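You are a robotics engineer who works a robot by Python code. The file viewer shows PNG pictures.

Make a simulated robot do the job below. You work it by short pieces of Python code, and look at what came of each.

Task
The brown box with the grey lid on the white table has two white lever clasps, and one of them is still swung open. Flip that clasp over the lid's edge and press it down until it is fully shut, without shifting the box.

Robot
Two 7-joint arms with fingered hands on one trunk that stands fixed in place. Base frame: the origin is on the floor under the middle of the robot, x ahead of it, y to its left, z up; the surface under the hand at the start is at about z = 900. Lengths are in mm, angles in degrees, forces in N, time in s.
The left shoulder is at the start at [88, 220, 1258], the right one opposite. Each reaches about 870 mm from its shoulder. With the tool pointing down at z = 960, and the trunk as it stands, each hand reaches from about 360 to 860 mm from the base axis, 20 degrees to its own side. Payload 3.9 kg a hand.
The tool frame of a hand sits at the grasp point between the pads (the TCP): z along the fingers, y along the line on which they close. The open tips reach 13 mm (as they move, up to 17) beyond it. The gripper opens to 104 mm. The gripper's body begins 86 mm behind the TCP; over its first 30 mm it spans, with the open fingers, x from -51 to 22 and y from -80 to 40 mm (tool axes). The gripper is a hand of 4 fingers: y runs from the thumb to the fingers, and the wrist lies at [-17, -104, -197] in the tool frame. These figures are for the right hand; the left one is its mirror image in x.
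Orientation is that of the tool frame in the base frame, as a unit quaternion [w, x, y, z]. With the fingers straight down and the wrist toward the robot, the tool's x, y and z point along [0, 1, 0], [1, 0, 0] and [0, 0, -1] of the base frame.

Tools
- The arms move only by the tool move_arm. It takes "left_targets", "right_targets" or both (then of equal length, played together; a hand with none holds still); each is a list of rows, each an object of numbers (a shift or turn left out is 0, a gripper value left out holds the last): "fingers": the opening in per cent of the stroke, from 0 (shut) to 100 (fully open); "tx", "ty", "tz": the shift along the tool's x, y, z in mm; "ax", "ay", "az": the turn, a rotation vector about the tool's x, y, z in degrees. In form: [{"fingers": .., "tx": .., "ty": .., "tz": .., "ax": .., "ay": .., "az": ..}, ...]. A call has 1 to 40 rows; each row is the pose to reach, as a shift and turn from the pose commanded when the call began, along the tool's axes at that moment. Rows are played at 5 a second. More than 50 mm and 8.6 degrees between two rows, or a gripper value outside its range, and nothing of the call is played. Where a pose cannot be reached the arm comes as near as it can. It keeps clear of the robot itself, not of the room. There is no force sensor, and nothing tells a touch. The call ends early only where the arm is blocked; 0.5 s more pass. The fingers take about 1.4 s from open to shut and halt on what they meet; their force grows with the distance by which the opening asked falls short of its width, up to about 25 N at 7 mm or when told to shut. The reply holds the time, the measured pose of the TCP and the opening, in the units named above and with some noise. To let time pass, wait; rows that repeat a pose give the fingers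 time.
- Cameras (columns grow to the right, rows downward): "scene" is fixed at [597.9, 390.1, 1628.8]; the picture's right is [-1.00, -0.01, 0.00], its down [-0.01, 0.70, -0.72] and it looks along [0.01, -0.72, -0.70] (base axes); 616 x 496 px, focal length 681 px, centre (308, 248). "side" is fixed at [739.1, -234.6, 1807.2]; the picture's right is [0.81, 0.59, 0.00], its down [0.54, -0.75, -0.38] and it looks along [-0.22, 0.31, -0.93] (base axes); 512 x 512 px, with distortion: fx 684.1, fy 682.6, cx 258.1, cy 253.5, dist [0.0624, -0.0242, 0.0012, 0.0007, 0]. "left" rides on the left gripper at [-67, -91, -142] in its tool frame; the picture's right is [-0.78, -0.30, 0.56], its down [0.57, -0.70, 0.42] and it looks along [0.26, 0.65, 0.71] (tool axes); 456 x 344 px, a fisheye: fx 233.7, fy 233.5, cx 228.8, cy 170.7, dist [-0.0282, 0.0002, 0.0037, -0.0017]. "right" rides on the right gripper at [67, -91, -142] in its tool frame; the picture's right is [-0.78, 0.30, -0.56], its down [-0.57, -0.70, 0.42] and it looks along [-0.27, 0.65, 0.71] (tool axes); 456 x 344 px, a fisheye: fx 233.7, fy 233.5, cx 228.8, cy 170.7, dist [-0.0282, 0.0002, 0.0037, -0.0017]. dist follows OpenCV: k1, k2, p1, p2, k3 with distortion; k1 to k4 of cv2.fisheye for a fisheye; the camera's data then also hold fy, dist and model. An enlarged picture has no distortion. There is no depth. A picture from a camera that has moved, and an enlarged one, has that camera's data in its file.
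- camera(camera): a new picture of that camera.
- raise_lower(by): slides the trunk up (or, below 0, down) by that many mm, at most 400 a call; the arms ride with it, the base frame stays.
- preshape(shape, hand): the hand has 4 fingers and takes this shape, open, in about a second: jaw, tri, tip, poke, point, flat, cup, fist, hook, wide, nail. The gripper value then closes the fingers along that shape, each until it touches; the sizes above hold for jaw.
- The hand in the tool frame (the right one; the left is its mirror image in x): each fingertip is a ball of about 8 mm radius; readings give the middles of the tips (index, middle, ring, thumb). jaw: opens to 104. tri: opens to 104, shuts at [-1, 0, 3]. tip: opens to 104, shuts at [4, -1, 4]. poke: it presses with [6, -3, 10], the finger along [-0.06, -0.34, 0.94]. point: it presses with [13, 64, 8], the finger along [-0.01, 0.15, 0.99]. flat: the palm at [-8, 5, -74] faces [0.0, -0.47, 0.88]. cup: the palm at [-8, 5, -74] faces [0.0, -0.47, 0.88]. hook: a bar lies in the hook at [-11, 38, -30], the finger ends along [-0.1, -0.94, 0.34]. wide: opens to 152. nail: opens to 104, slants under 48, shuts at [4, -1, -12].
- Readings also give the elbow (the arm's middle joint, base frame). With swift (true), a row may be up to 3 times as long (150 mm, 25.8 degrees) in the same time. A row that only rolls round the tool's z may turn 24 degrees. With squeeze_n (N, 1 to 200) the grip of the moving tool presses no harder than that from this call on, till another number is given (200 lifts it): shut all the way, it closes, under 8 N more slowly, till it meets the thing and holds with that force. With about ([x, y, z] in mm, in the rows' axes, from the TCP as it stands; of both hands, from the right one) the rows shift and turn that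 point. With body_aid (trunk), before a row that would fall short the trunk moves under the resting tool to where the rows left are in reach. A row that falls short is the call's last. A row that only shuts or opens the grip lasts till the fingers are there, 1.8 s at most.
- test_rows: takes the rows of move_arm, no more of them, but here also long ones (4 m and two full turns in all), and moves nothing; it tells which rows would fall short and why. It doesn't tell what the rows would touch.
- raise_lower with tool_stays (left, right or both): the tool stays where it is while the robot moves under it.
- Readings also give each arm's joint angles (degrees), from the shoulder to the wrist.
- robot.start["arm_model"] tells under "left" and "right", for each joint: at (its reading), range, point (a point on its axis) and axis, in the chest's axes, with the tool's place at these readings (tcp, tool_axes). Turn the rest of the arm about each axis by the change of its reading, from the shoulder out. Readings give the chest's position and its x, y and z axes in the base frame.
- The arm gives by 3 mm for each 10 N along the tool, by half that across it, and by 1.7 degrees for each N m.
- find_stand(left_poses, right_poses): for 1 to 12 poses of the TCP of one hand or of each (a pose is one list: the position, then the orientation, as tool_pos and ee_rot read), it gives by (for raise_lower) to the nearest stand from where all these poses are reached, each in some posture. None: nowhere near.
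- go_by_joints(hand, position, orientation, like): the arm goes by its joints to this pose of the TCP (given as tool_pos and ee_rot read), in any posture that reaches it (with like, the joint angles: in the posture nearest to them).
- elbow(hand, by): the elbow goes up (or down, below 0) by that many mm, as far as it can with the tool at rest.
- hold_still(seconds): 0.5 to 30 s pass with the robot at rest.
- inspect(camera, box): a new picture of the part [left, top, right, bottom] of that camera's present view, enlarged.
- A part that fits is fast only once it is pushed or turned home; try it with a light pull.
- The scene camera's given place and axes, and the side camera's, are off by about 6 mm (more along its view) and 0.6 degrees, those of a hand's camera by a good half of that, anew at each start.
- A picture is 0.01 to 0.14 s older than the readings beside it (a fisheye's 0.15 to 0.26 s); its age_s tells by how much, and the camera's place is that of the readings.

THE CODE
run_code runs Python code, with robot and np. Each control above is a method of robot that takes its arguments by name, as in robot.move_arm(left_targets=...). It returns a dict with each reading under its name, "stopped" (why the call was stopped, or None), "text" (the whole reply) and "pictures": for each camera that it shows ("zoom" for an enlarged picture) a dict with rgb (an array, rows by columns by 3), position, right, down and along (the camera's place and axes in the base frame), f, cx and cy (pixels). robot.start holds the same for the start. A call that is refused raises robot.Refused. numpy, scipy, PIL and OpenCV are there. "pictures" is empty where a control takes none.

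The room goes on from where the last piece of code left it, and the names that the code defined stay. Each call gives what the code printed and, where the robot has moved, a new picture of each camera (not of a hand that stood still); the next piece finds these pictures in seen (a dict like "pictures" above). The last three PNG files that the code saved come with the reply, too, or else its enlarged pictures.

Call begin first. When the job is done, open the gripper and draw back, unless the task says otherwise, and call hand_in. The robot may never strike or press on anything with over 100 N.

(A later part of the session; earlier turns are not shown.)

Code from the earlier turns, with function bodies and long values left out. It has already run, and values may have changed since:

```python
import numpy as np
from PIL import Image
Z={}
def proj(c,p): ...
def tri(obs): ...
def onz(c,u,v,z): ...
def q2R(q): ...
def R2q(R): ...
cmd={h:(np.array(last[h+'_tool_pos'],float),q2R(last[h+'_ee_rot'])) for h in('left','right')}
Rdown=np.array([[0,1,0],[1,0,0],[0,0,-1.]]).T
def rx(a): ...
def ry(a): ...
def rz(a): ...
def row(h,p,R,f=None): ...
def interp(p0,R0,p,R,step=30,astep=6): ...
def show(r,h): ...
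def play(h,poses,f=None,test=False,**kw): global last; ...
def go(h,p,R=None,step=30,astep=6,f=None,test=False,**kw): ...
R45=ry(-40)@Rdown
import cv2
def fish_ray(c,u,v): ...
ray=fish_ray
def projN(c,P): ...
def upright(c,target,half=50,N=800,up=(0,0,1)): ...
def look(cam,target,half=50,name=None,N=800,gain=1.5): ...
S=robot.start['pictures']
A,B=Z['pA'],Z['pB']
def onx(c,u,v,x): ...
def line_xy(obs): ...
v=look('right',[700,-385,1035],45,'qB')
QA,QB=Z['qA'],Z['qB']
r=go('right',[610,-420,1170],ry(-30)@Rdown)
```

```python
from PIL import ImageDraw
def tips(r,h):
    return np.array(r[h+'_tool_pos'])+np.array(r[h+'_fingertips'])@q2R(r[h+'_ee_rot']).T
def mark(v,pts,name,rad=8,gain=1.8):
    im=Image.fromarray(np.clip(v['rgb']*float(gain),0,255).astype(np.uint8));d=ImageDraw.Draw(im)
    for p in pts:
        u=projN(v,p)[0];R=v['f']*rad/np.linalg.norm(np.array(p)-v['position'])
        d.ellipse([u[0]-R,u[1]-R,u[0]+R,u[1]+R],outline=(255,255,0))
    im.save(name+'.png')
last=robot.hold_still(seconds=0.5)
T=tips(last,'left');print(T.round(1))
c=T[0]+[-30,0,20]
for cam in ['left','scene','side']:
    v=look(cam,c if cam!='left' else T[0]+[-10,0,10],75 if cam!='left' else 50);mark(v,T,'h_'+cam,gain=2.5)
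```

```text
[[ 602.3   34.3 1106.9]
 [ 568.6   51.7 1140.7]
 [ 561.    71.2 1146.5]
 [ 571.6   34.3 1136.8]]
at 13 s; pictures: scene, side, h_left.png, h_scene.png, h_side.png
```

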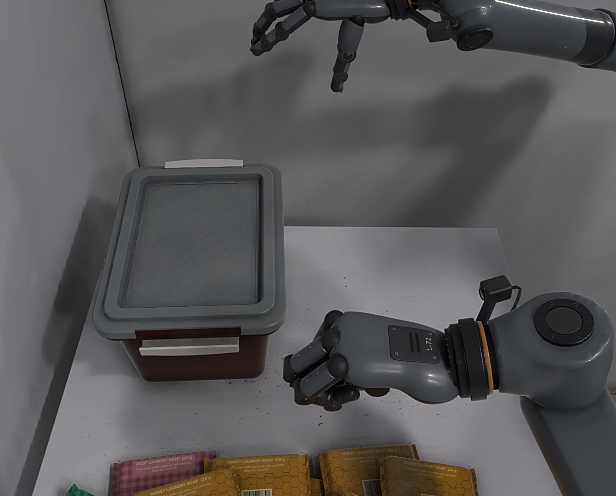

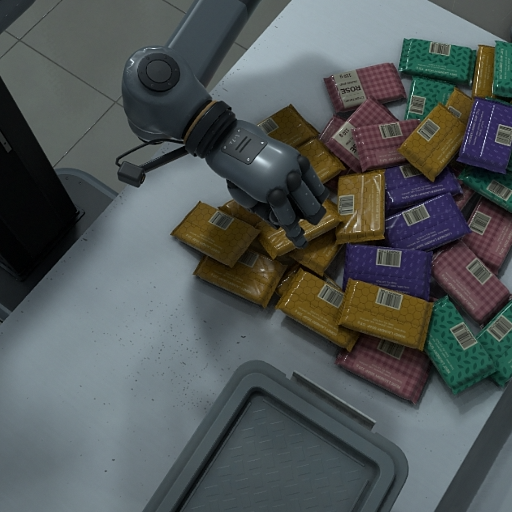

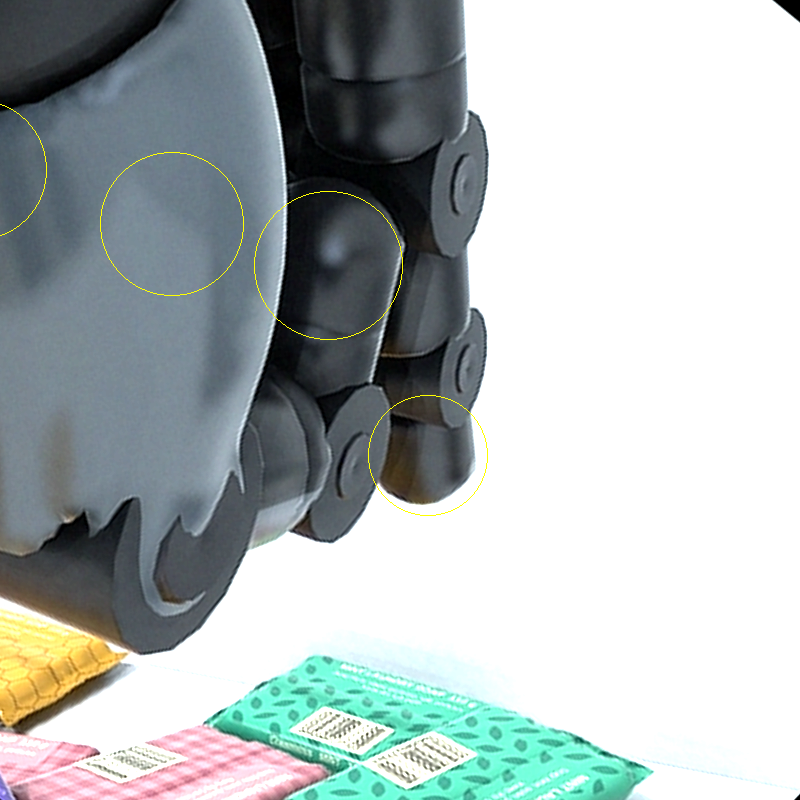

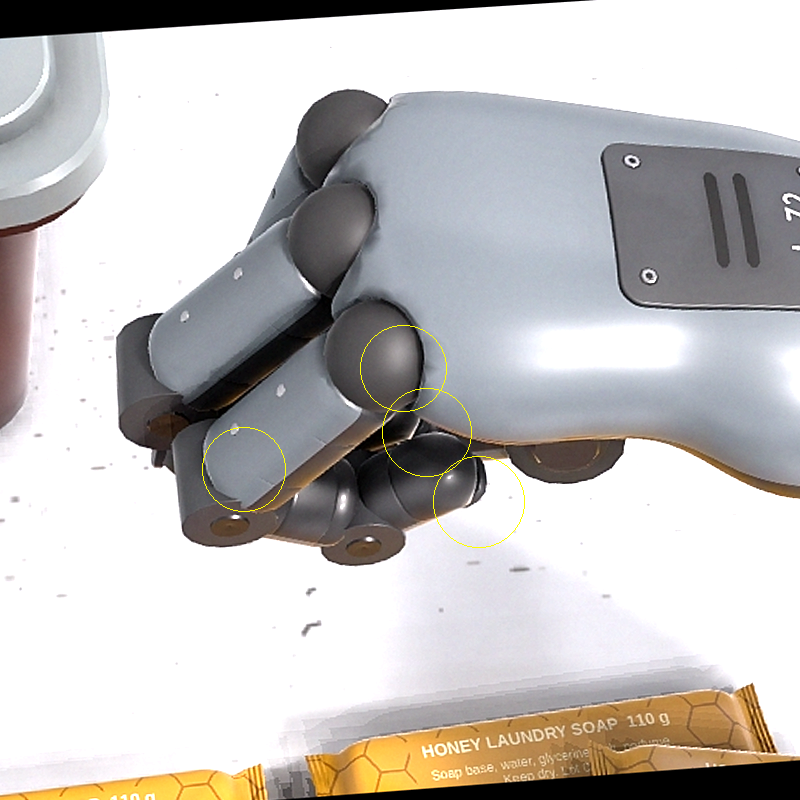

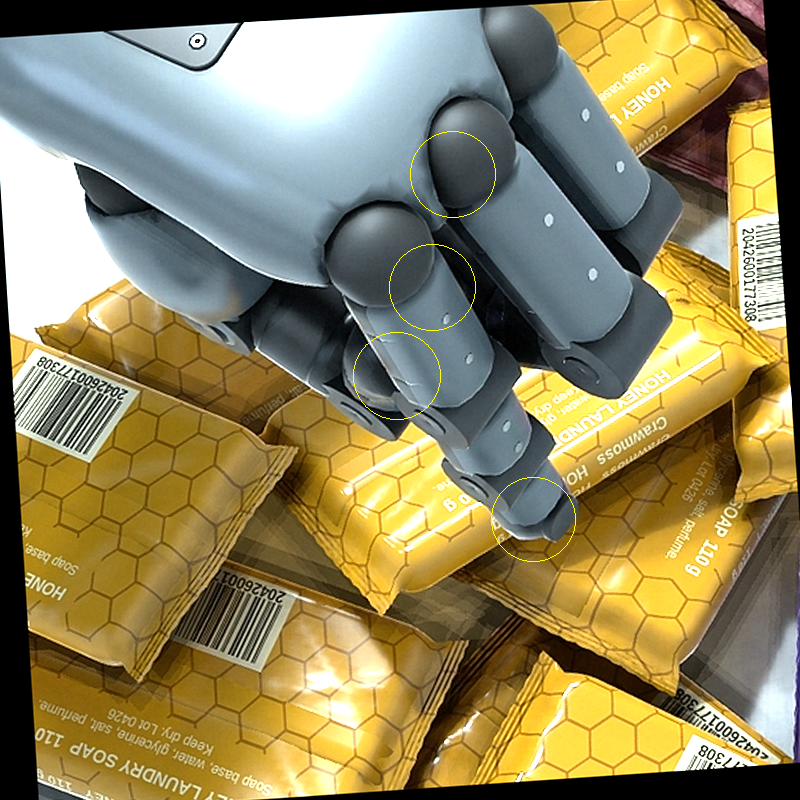

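```python
r=robot.preshape(shape='poke',hand='right');last=r
print(r['right_fingertips'])
tipR=np.array(r['right_fingertips'][0])
R20=ry(-20)@Rdown
def tcp_for(tip,R,off): return np.array(tip,float)-R@off
go('right',tcp_for([720,-150,1030],R20,tipR),R20,test=True)
r=go('right',tcp_for([720,-150,1110],R20,tipR),R20)
last=robot.hold_still(seconds=0.5)
print(tips(last,'right').round(1),last['right_elbow'],last['right_joint angles'])
v=look('right',[715,-95,1040],80,'qC')
```

```text
[[6.1, -5.9, 0.5], [-11.3, -2.6, -41.1], [-30.2, -7.4, -49.3], [17.7, 1.0, -34.4]]
every row is in reach
right fingertips at the last pose, as now bent (base frame): [[721.0, -150.0, 1030.0], [709.0, -167.0, 1070.0], [703.0, -186.0, 1076.0], [715.0, -139.0, 1065.0]]
right t 17.0 pos [ 725.7 -156.7 1111.3] err [ 0.3 -0.6 -1.2] rot err [-0.2 -0.  -0. ] stopped None
[[ 726.3 -150.  1107.8]
 [ 706.3 -166.9 1152.8]
 [ 701.4 -186.8 1160.2]
 [ 708.2 -149.9 1146.2]] [305.0, -367.9, 1127.2] [48.0, 41.4, -37.2, 98.2, 20.4, -69.8, 50.8]
at 18 s; pictures: scene, right, side, qC.png
```

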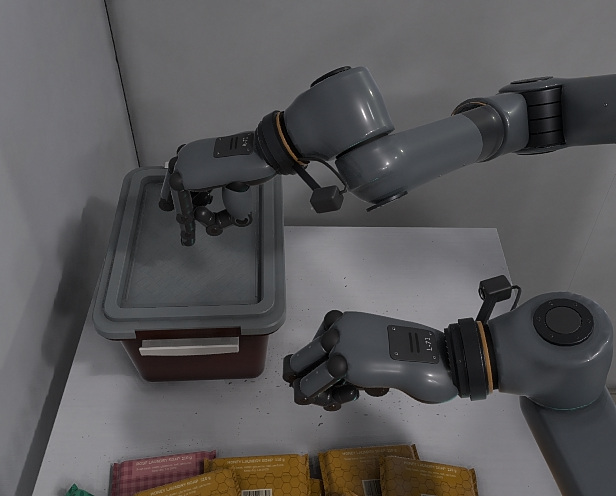

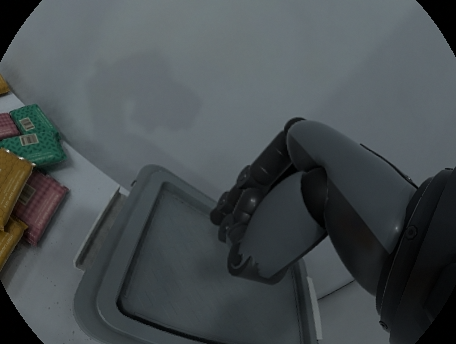

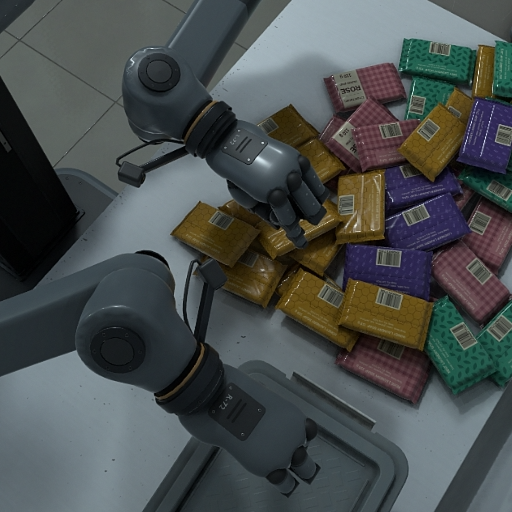

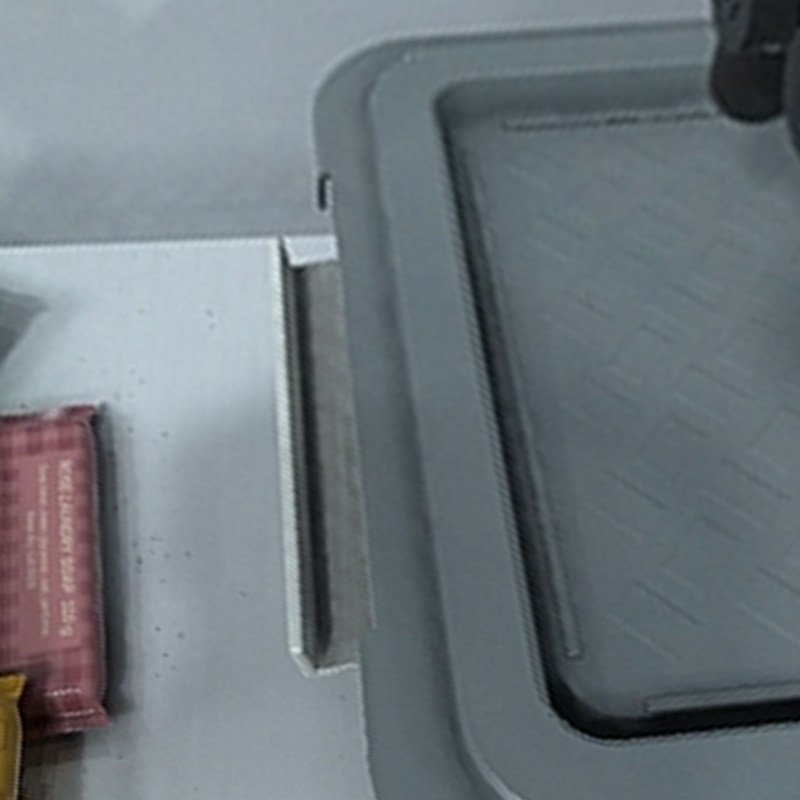

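```python
C=Z['qC']
tipR=np.array(last['right_fingertips'][0]);print(tipR)
print('rib',tri([(C,573,655),(A,754,357),(Z['l1'],320,251)]),tri([(C,505,126),(A,617,149),(Z['l1'],133,126)]))
print('lip near',tri([(C,296,652),(A,345,505),(B,261,513)]),'far',tri([(C,277,241),(A,264,266),(B,196,453)]))
print('notch near',tri([(C,375,627),(A,468,376),(B,388,368)]),'far',tri([(C,331,175),(A,354,157),(B,279,356)]))
r=robot.preshape(shape='point',hand='left');last=robot.hold_still(seconds=1.0)
print(last['left_fingertips'])
tipL=np.array(last['left_fingertips'][0])
def RL(roll,tilt,yaw):
    r=np.radians(roll)
    R=np.array([[-np.sin(r),0,-np.cos(r)],[np.cos(r),0,-np.sin(r)],[0,-1,0]]).T
    return rz(yaw)@rx(tilt)@R
for a in [(50,0,0),(40,5,0),(30,10,0),(50,0,15)]:
    R=RL(*a);print(a,'finger',(R@[0.01,0.15,0.99]).round(2),'wrist',(R@([17,-104,-197]-tipL)).round(0))
    ps=interp(*cmd['left'],tcp_for([715,0,1080],R,tipL),R,40,8)+[(tcp_for([715,-40,995],R,tipL),R),(tcp_for([715,-72,995],R,tipL),R),(tcp_for([715,-72,1040],R,tipL),R)]
    play('left',ps,test=True)
```

```text
[ 6.5 -0.8  3.4]
rib (array([ 659. , -114.6, 1044.8]), [6.2, 4.4, 2.1]) (array([ 800.8, -122.3, 1037.2]), [3.8, 1.7, 2.3])
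lip near (array([ 670.4,  -70. , 1024.4]), [3.1, 2.5, 1.6]) far (array([ 775.9,  -64.8, 1024.4]), [3.5, 2.8, 1.6])
notch near (array([ 668.2,  -83.9, 1039.7]), [4.3, 3.0, 1.9]) far (array([ 781.5,  -78.8, 1040. ]), [3.5, 2.6, 1.7])
[[-12.7, 63.4, 0.1], [11.3, -7.3, -56.8], [29.1, -9.8, -60.5], [-18.1, 30.3, -27.3]]
(50, 0, 0) finger [ 0.09 -0.99 -0.12] wrist [-130.  197.  109.]
every row is in reach
left fingertips at the last pose, as now bent (base frame): [[715.0, -72.0, 1041.0], [652.0, -16.0, 1079.0], [635.0, -11.0, 1069.0], [698.0, -45.0, 1069.0]]
(40, 5, 0) finger [ 0.11 -0.98 -0.19] wrist [-147.  189.  102.]
every row is in reach
left fingertips at the last pose, as now bent (base frame): [[715.0, -72.0, 1040.0], [646.0, -18.0, 1072.0], [631.0, -12.0, 1060.0], [693.0, -47.0, 1068.0]]
(30, 10, 0) finger [ 0.12 -0.96 -0.25] wrist [-160.  184.   91.]
every row is in reach
left fingertips at the last pose, as now bent (base frame): [[715.0, -72.0, 1041.0], [642.0, -19.0, 1064.0], [630.0, -12.0, 1050.0], [689.0, -49.0, 1066.0]]
(50, 0, 15) finger [ 0.34 -0.93 -0.12] wrist [-177.  157.  109.]
every row is in reach
left fingertips at the last pose, as now bent (base frame): [[715.0, -72.0, 1041.0], [639.0, -34.0, 1079.0], [622.0, -33.0, 1069.0], [691.0, -50.0, 1069.0]]
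at 20 s; pictures: scene, side
```

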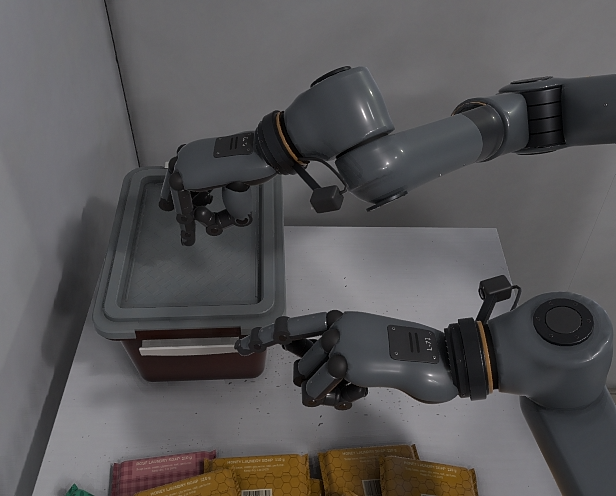

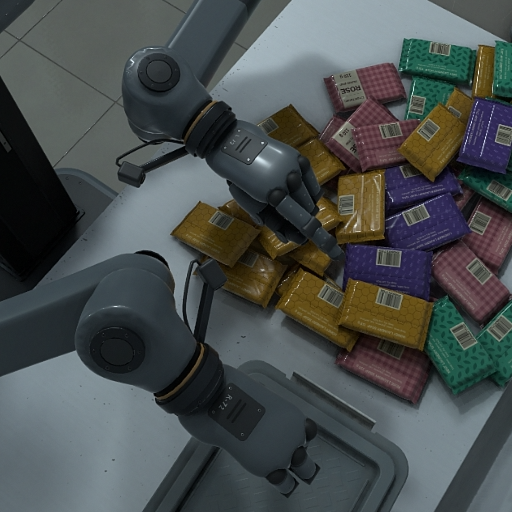

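```python
RP=RL(40,5,0)
r=go('left',tcp_for([715,10,1090],RP,tipL),RP,step=25,astep=6)
last=robot.hold_still(seconds=0.5)
print(tips(last,'left').round(1),last['left_elbow'],last['left_joint angles'],last['left_fingertips'])
```

```text
left t 24.3 pos [ 660.     7.2 1121.7] err [ 1.7 -0.2  0.8] rot err [-0.4 -0.3 -0.2] stopped None
[[ 716.7    9.8 1091.2]
 [ 647.    64.4 1122.6]
 [ 633.8   69.1 1110.9]
 [ 694.7   35.  1118.7]] [274.3, 358.9, 1085.6] [38.1, 37.1, -26.6, 101.7, 71.4, -52.8, 103.1] [[-12.7, 63.4, 0.1], [11.3, -7.3, -56.8], [29.1, -9.8, -60.5], [-18.1, 30.3, -27.3]]
at 25 s; pictures: scene, left, side
```

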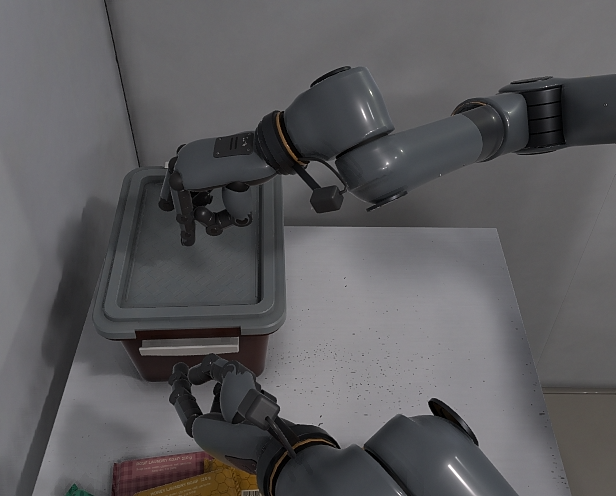

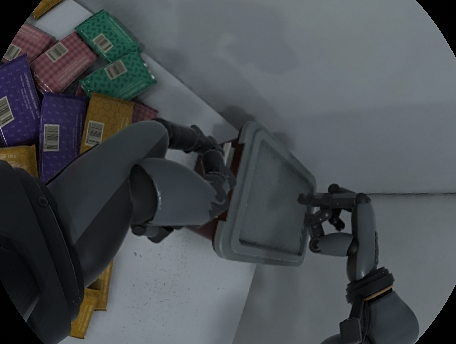

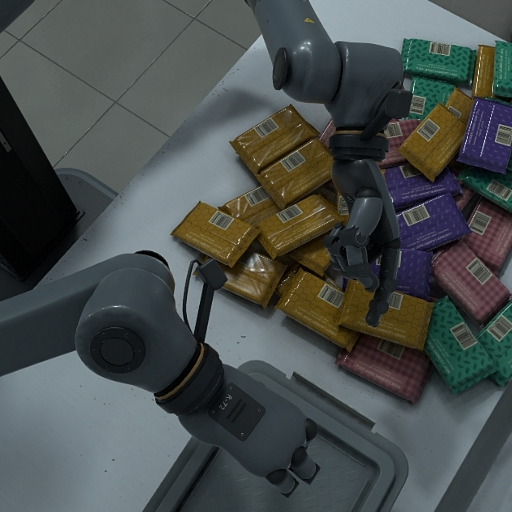

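```python
T=tips(last,'left')
for cam in ['right','scene','side']:
    v=look(cam,T[0]+[-25,25,15],70);mark(v,T,'h_'+cam,gain=2.0);Z['h_'+cam]=v
```

```text
at 25 s; pictures: h_right.png, h_scene.png, h_side.png
```

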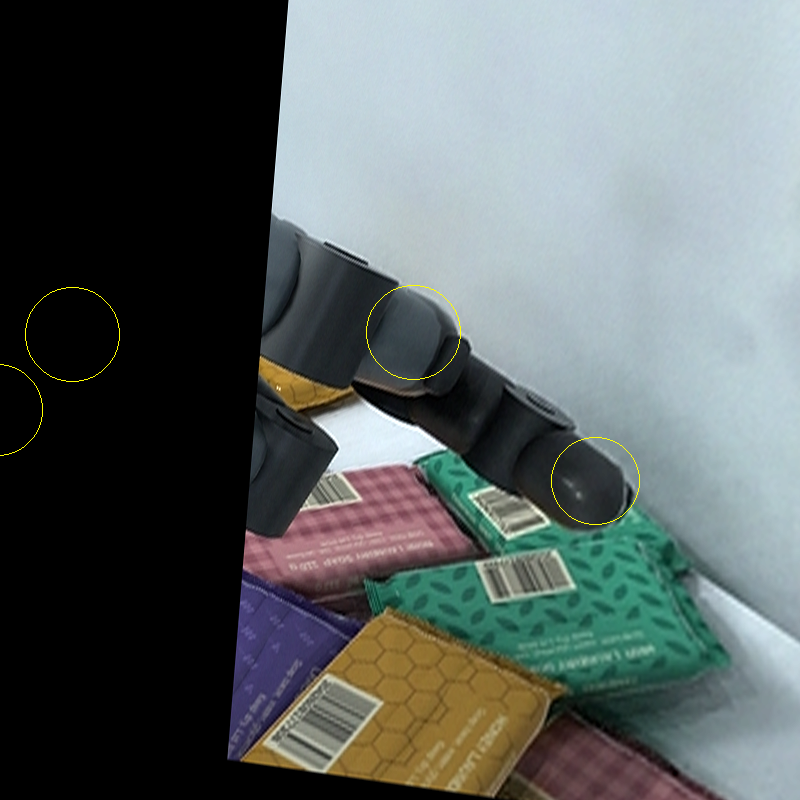

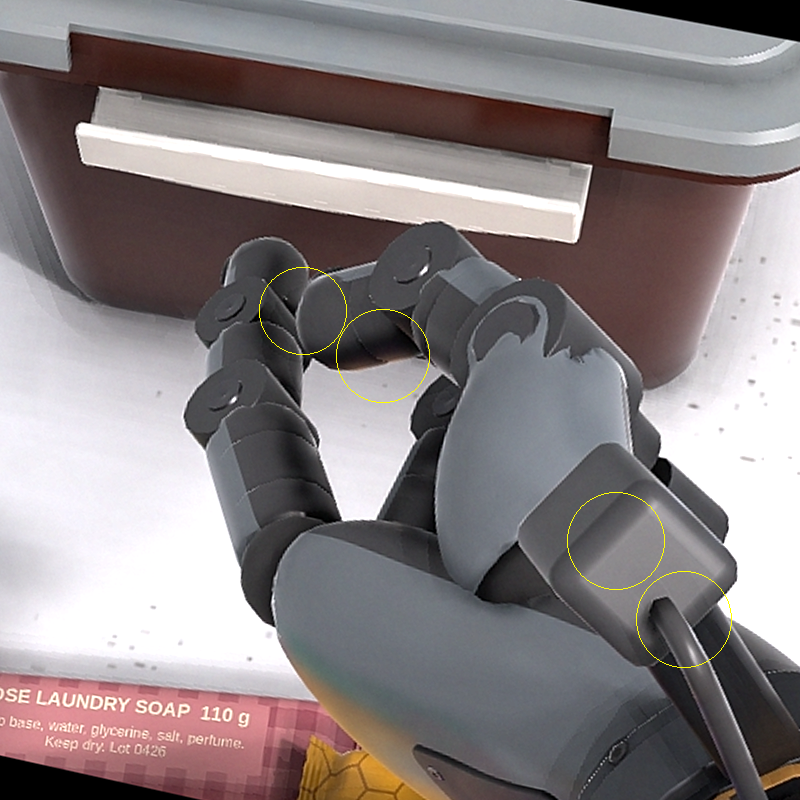

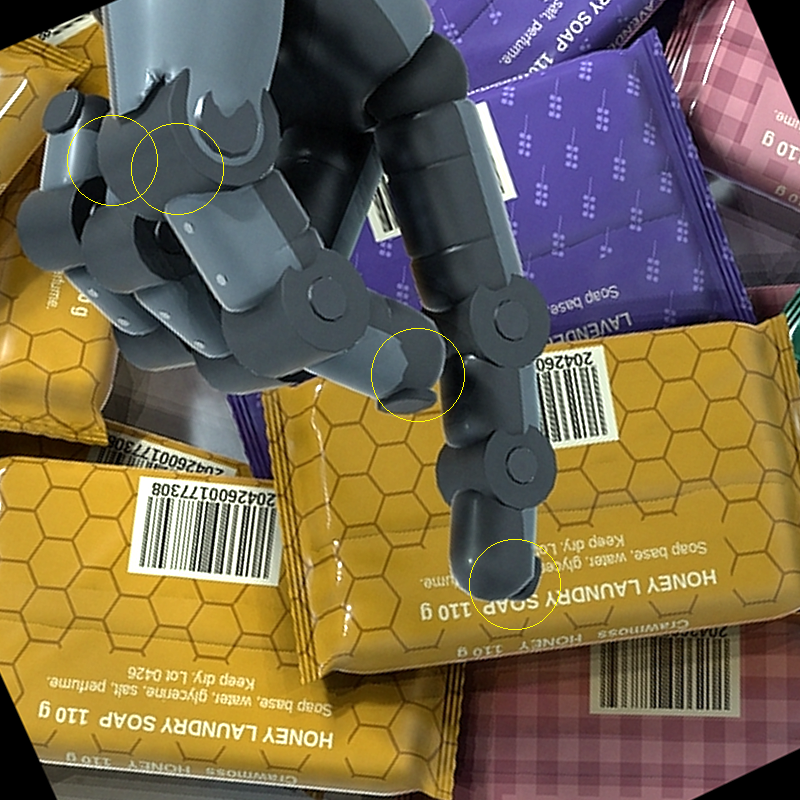

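```python
ref_scene=robot.inspect(camera='scene',box=[90,270,290,400])['pictures']['zoom']
ref_side=robot.inspect(camera='side',box=[240,330,420,470])['pictures']['zoom']
r=go('right',tcp_for([720,-150,1060],R20,tipR),R20,step=15)
last=robot.hold_still(seconds=0.5)
e0=tips(last,'right')[0][2]-1060;print('e0',e0)
for z in np.arange(1054,1034,-2.):
    r=go('right',tcp_for([720,-150,z],R20,tipR),R20)
    last=robot.hold_still(seconds=0.5)
    t=tips(last,'right')[0];print('   ',z,t.round(1),last['right_fingertips'][0],round(t[2]-z-e0,1))
    if t[2]-z-e0>2.5: break
```

```text
right t 26.0 pos [ 721.4 -155.9 1063.3] err [ 1.8  0.6 -0.2] rot err [-0.2 -0.1 -0.1] stopped None
e0 0.005537060031429064
right t 27.1 pos [ 720.6 -156.6 1058.4] err [ 1.  -0.1  0.9] rot err [-0.2  0.  -0.1] stopped None
    1054.0 [ 720.9 -150.  1054.9] [6.5, -0.8, 3.4] 0.9
right t 28.1 pos [ 721.2 -157.1 1056.2] err [ 1.6 -0.6  0.7] rot err [-0.2  0.  -0.1] stopped None
    1052.0 [ 721.5 -150.6 1052.7] [6.5, -0.8, 3.4] 0.7
right t 29.3 pos [ 719.8 -156.3 1053.3] err [ 0.2  0.2 -0.2] rot err [-0.2  0.  -0.1] stopped None
    1050.0 [ 720.2 -150.  1049.9] [6.5, -0.8, 3.4] -0.1
right t 30.2 pos [ 720.3 -156.9 1052.3] err [ 0.7 -0.4  0.8] rot err [-0.2 -0.1 -0.1] stopped None
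    1048.0 [ 720.7 -150.4 1048.5] [6.5, -0.8, 3.4] 0.5
right t 31.2 pos [ 720.6 -156.8 1048.1] err [ 1.  -0.3 -1.4] rot err [-0.1  0.  -0. ] stopped None
    1046.0 [ 721.  -150.3 1044.6] [6.5, -0.8, 3.4] -1.4
right t 32.1 pos [ 720.8 -156.6 1047.9] err [ 1.2 -0.1  0.4] rot err [-0.1  0.  -0. ] stopped None
    1044.0 [ 721.2 -150.1 1044.3] [6.5, -0.8, 3.4] 0.3
right t 33.2 pos [ 719.5 -155.5 1045.9] err [-0.1  1.   0.4] rot err [-0.1  0.  -0. ] stopped None
    1042.0 [ 720.  -148.9 1042.6] [6.5, -0.8, 3.4] 0.6
right t 34.2 pos [ 719.9 -156.5 1044.3] err [0.3 0.  0.8] rot err [-0.2 -0.2 -0. ] stopped None
    1040.0 [ 721.7 -149.8 1041.8] [6.5, 1.2, 3.3] 1.8
right t 35.3 pos [ 719.5 -156.3 1044.6] err [-0.1  0.2  3.1] rot err [-0.2 -0.4 -0. ] stopped None
    1038.0 [ 721.2 -149.3 1041.9] [6.9, 0.3, 2.8] 3.9
at 36 s; pictures: scene, right, side, 072_zoom.png, 073_zoom.png
```

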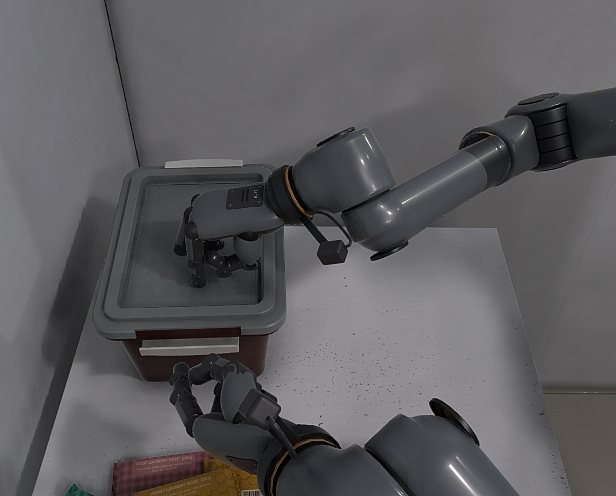

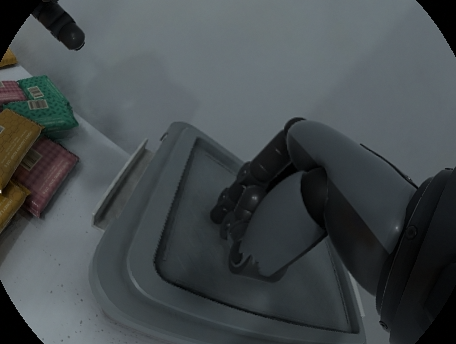

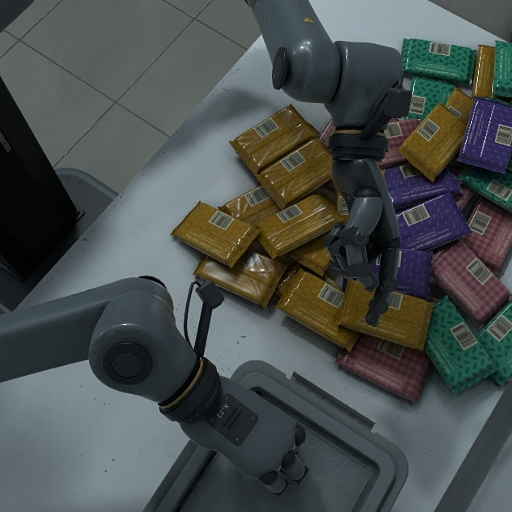

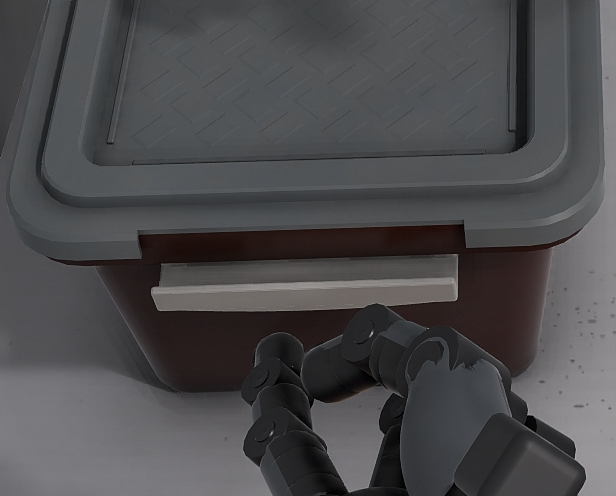

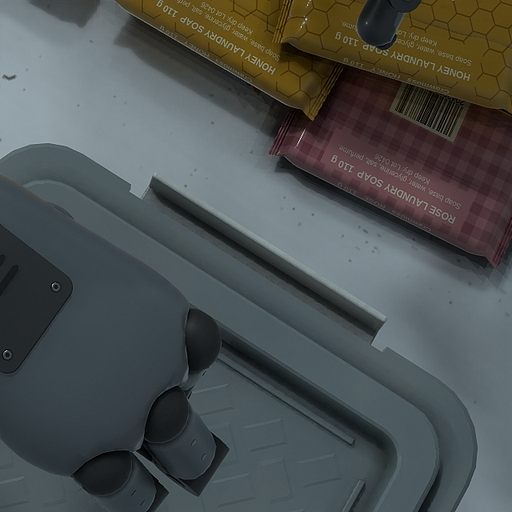

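```python
def goL(tip,R=None,step=15,**kw):
    R=RP if R is None else R
    return go('left',tcp_for(tip,R,tipL),R,step=step,**kw)
def status():
    global last
    last=robot.hold_still(seconds=0.5)
    for h,off in (('left',tipL),('right',tipR)):
        t=tips(last,h)[0];c=cmd[h][0]+cmd[h][1]@off
        print(h,'tip',t.round(1),'cmd',c.round(1),'diff',(t-c).round(1),'finger',last[h+'_fingertips'][0])
goL([718,-40,1060]);goL([718,-45,1010])
status();print(last['left_elbow'])
T=tips(last,'left')
for cam in ['right','left','side']:
    v=look(cam,[715,-62,1015],60);mark(v,T[:1],'h_'+cam,gain=1.7);Z['h_'+cam]=v
```

```text
left t 37.0 pos [ 660.8  -42.  1090.8] err [-0.5  0.6 -0.1] rot err [-0.1 -0.3 -0.3] stopped None
left t 38.3 pos [ 660.3  -47.1 1040.7] err [-1.   0.5 -0.2] rot err [-0.3 -0.4 -0.1] stopped None
left tip [ 717.1  -44.4 1010.2] cmd [ 718.  -45. 1010.] diff [-0.9  0.6  0.2] finger [-12.7, 63.4, 0.1]
right tip [ 721.  -149.3 1041.6] cmd [ 720. -150. 1038.] diff [1.  0.7 3.6] finger [6.9, 0.3, 2.8]
[272.2, 323.2, 1058.9]
at 39 s; pictures: scene, left, side, h_right.png, h_left.png, h_side.png
```

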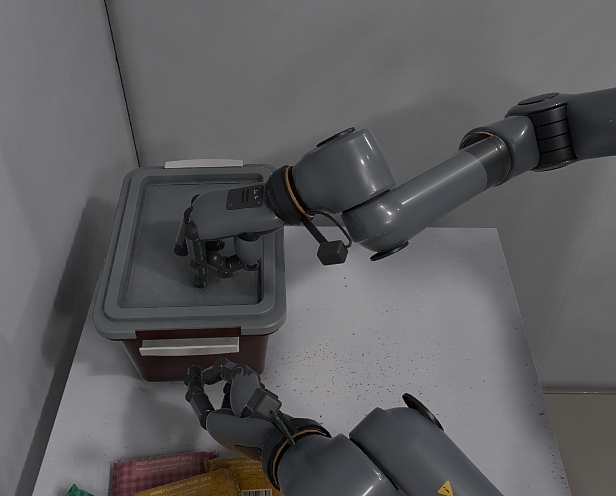

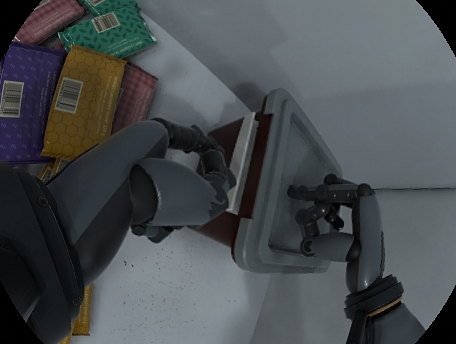

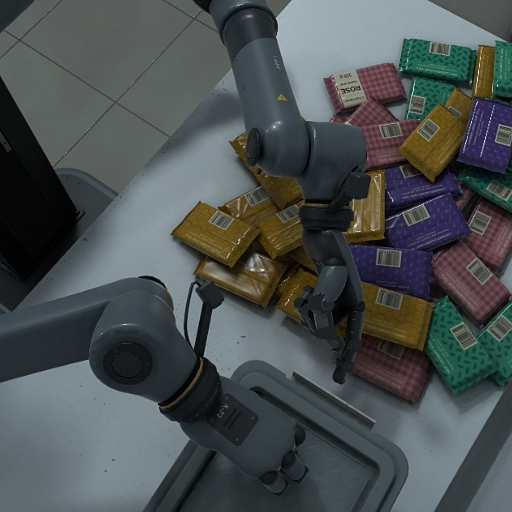

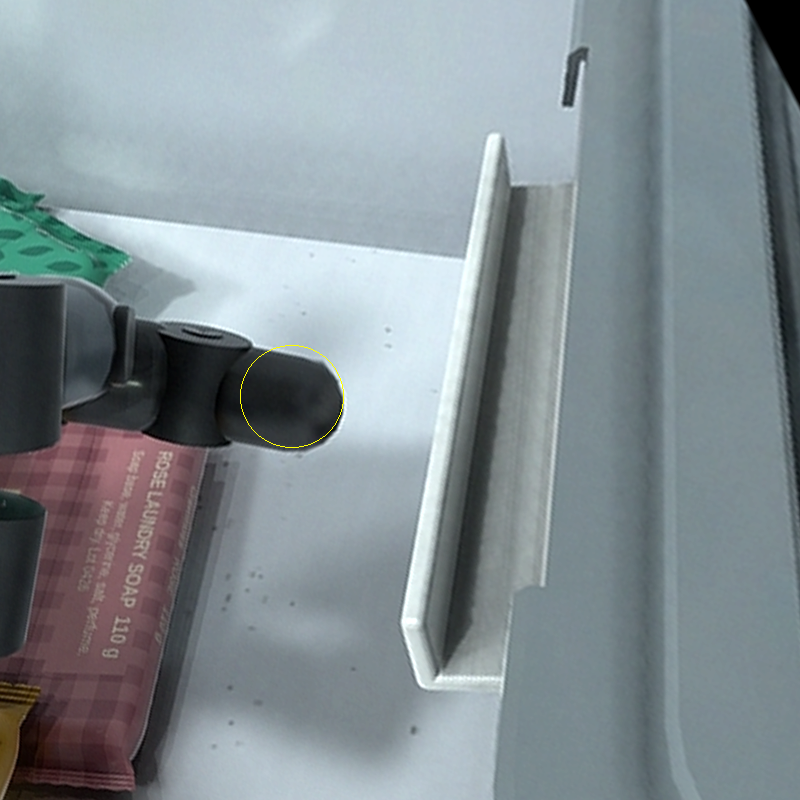

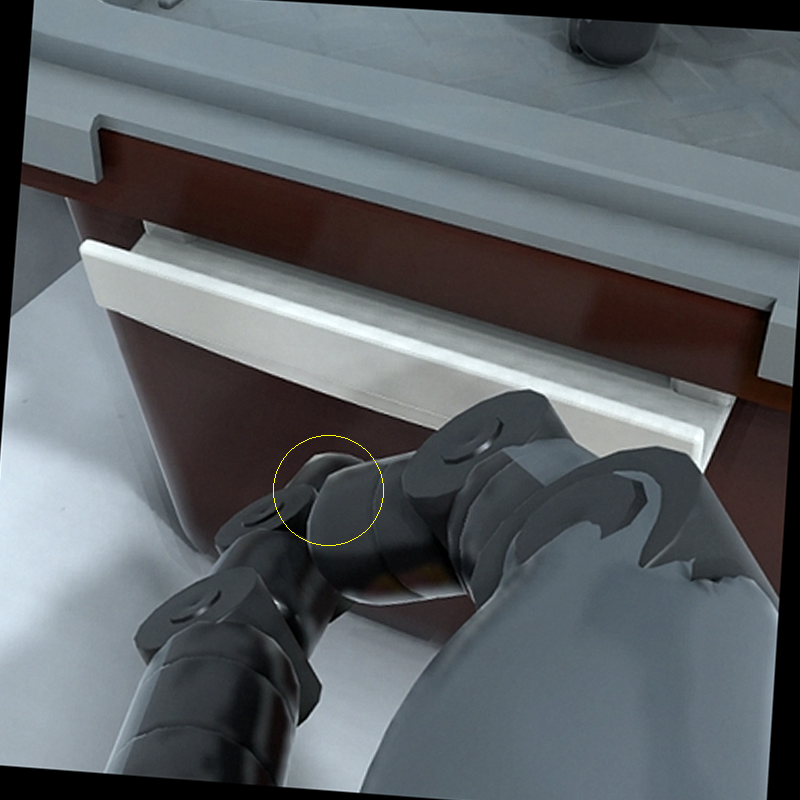

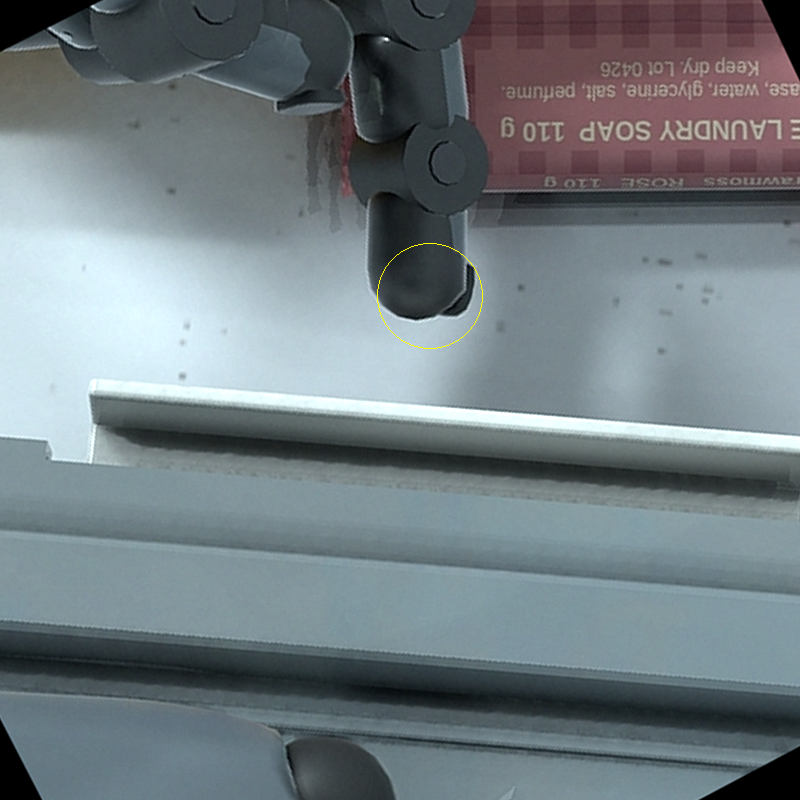

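```python
HR,HL,HS=Z['h_right'],Z['h_left'],Z['h_side']
print('near tip',tri([(HR,412,622),(HL,698,432)]),tri([(HL,698,432),(A,345,505),(B,261,513)]))
print('far tip',tri([(HR,495,136),(HL,87,244)]),tri([(HL,87,244),(A,264,266),(B,196,453)]))
print('notch near',tri([(HR,545,587),(HL,774,298)]),tri([(HL,774,298),(A,468,376),(B,388,368)]))
print('notch far',tri([(HR,586,48),(HL,105,115)]),tri([(HL,105,115),(A,354,157),(B,279,356)]))
print('right only', onz(HR,412,622,1024),onz(HR,495,136,1024),onz(HR,425,686,1010))
print('side only', onz(HS,94,384,1024),onz(HS,600,424,1024),'finger',onz(HS,418,272,1010))
print('packets',tri([(HR,207,449),(HS,355,190)]))
```

```text
near tip (array([ 672.4,  -72. , 1019.7]), [0.3, 0.3]) (array([ 671.6,  -68.3, 1024. ]), [1.0, 1.6, 1.0])
far tip (array([ 776.9,  -66.4, 1021.1]), [1.3, 1.3]) (array([ 773. ,  -62.8, 1024.7]), [1.3, 2.3, 1.4])
notch near (array([ 669.1,  -87.4, 1034.8]), [0.6, 0.6]) (array([ 667.8,  -81.5, 1039.7]), [0.9, 1.7, 1.1])
notch far (array([ 781.5,  -80.5, 1037.2]), [1.7, 1.7]) (array([ 777.4,  -76.6, 1040.2]), [1.4, 2.4, 1.2])
right only [ 669.8  -72.7 1024. ] [ 774.8  -67.  1024. ] [ 670.3  -74.4 1010. ]
side only [ 670.   -67.8 1024. ] [ 745.1  -63.5 1024. ] finger [ 714.8  -40.8 1010. ]
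packets (array([ 703.9,  -32.1, 1010.2]), [2.6, 2.6])
at 39 s; pictures: none, as the robot has not moved
```

```python
H=np.array([-87.,1022.5]);X=718
def arc(a,r=28.5): return [X,H[0]+r*np.cos(np.radians(a)),H[1]+r*np.sin(np.radians(a))]
def pathL(tps,R=None,**kw):
    R=RP if R is None else R
    return play('left',[(tcp_for(t,R,tipL),R) for t in tps],**kw)
def views(cams=('right','left','side'),c=(715,-70,1025),half=60):
    T=tips(last,'left')
    for cam in cams:
        v=look(cam,c,half);mark(v,T[:1],'h_'+cam,gain=1.7);Z['h_'+cam]=v
goL([X,-45,987],step=8);goL([X,-76,987],step=6)
status()
pathL([[X,-76,990],[X,-75.5,993.5]]+[arc(a) for a in (-65,-60,-55,-50,-45)])
status();views()
```

```text
left t 39.8 pos [ 659.1  -48.1 1018.1] err [-2.2 -0.5  0.2] rot err [-0.3 -0.3 -0. ] stopped None
left t 41.4 pos [ 662.9  -79.2 1018. ] err [ 1.6 -0.6  0.1] rot err [-0.3 -0.3 -0. ] stopped None
left tip [719.4 -76.9 987.6] cmd [718. -76. 987.] diff [ 1.4 -0.9  0.6] finger [-12.7, 63.4, 0.1]
right tip [ 718.2 -150.5 1041.1] cmd [ 720. -150. 1038.] diff [-1.8 -0.5  3.1] finger [5.9, -3.1, 2.6]
left t 43.7 pos [ 660.6  -69.5 1033.6] err [-0.7 -0.   0.3] rot err [-0.3 -0.3 -0. ] stopped None
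left tip [ 717.1  -67.3 1004.2] cmd [ 718.   -66.8 1002.3] diff [-0.9 -0.4  1.9] finger [-13.0, 62.1, 0.6]
right tip [ 723.  -148.1 1042. ] cmd [ 720. -150. 1038.] diff [3.  1.9 4. ] finger [7.3, 1.9, 2.7]
at 44 s; pictures: scene, left, side, h_right.png, h_left.png, h_side.png
```

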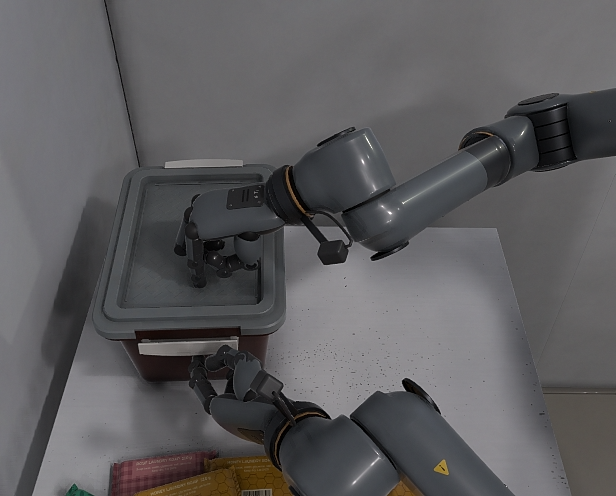

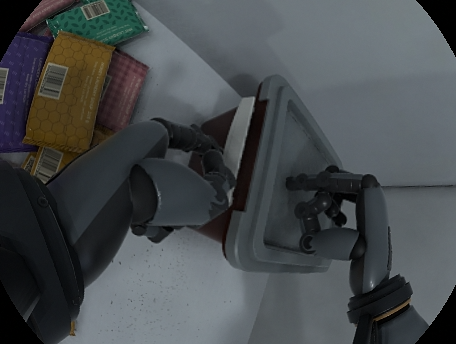

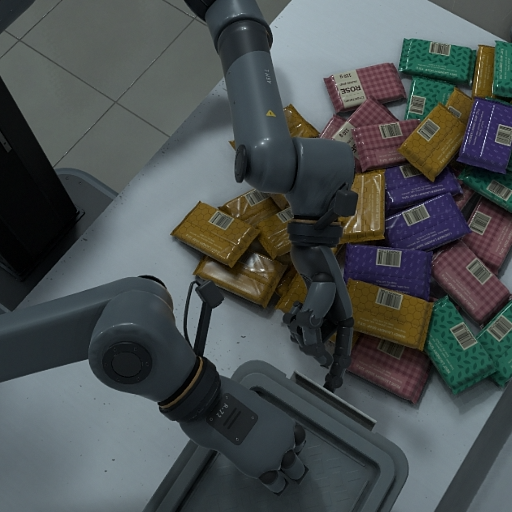

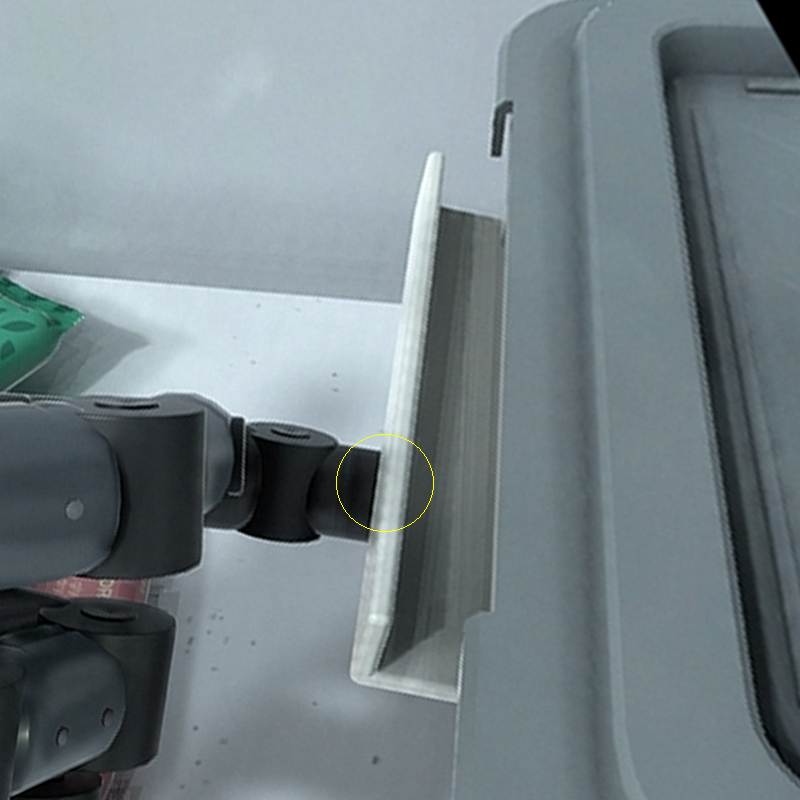

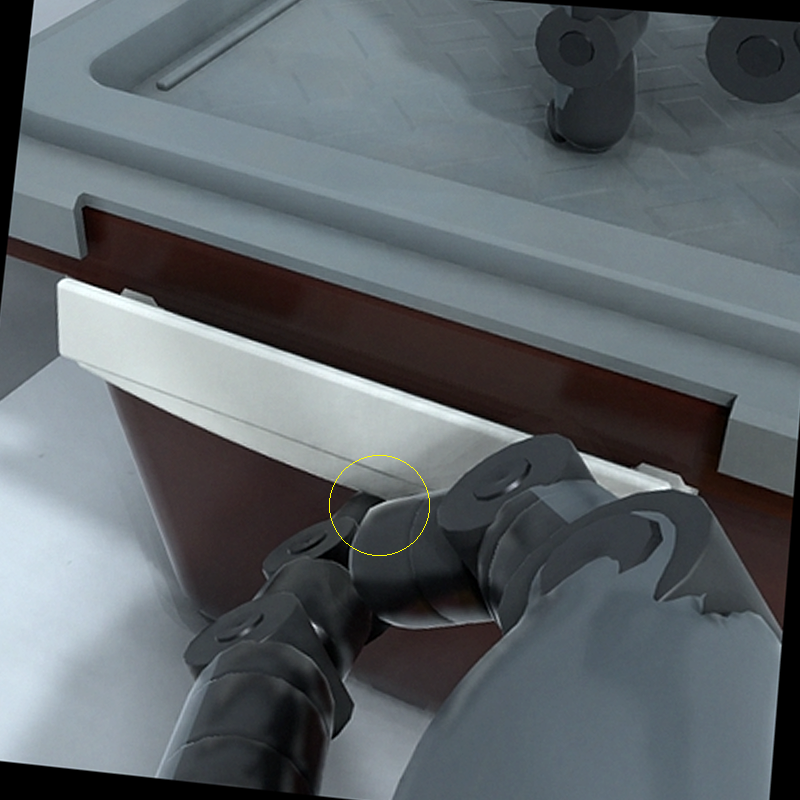

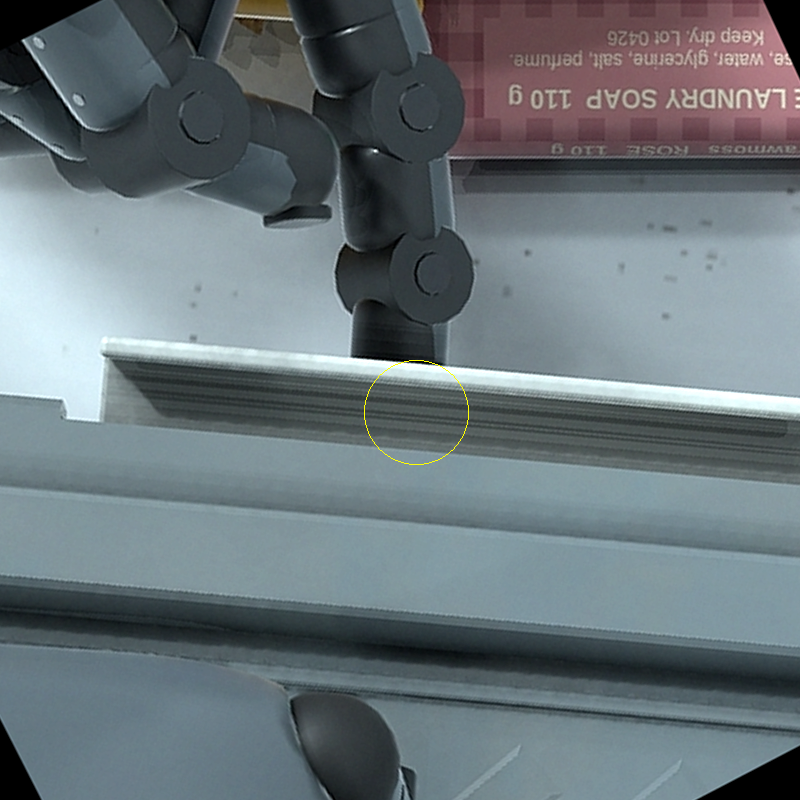

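```python
def shift_check():
    z=robot.inspect(camera='scene',box=[90,130,300,400])['pictures']['zoom']
    c=robot.camera(camera='scene')['pictures']['scene']['rgb']
    g=lambda im:cv2.cvtColor(im,cv2.COLOR_RGB2GRAY).astype(np.float32)
    a,b=g(S['scene']['rgb']),g(c)
    out=[]
    for (x0,y0,x1,y1) in [(92,295,128,345),(250,300,292,345),(118,158,160,200)]:
        t=a[y0:y1,x0:x1];m=cv2.matchTemplate(b[y0-8:y1+8,x0-8:x1+8],t,cv2.TM_CCOEFF_NORMED)
        j,i=np.unravel_index(m.argmax(),m.shape)
        def sub(v,k): return 0 if k in(0,len(v)-1) else 0.5*(v[k-1]-v[k+1])/(v[k-1]-2*v[k]+v[k+1])
        out.append((round(float(i-8+sub(m[j],i)),2),round(float(j-8+sub(m[:,i],j)),2),round(float(m.max()),2)))
    print('box shift px',out)
pathL([arc(a) for a in np.arange(-40,-9,5)])
status();shift_check();views()
```

```text
left t 46.1 pos [ 661.5  -61.3 1048. ] err [ 0.2  0.2 -0.5] rot err [-0.2 -0.3 -0.1] stopped None
left tip [ 717.8  -58.6 1018.3] cmd [ 718.   -58.9 1017.6] diff [-0.2  0.3  0.8] finger [-13.1, 62.8, -0.1]
right tip [ 714.7 -149.6 1042. ] cmd [ 720. -150. 1038.] diff [-5.3  0.4  4. ] finger [5.9, -6.0, -0.1]
box shift px [(0.41, 0.11, 0.89), (0.71, -0.04, 0.97), (0.11, 0.28, 0.94)]
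at 47 s; pictures: scene, left, side, h_right.png, h_left.png, h_side.png
```

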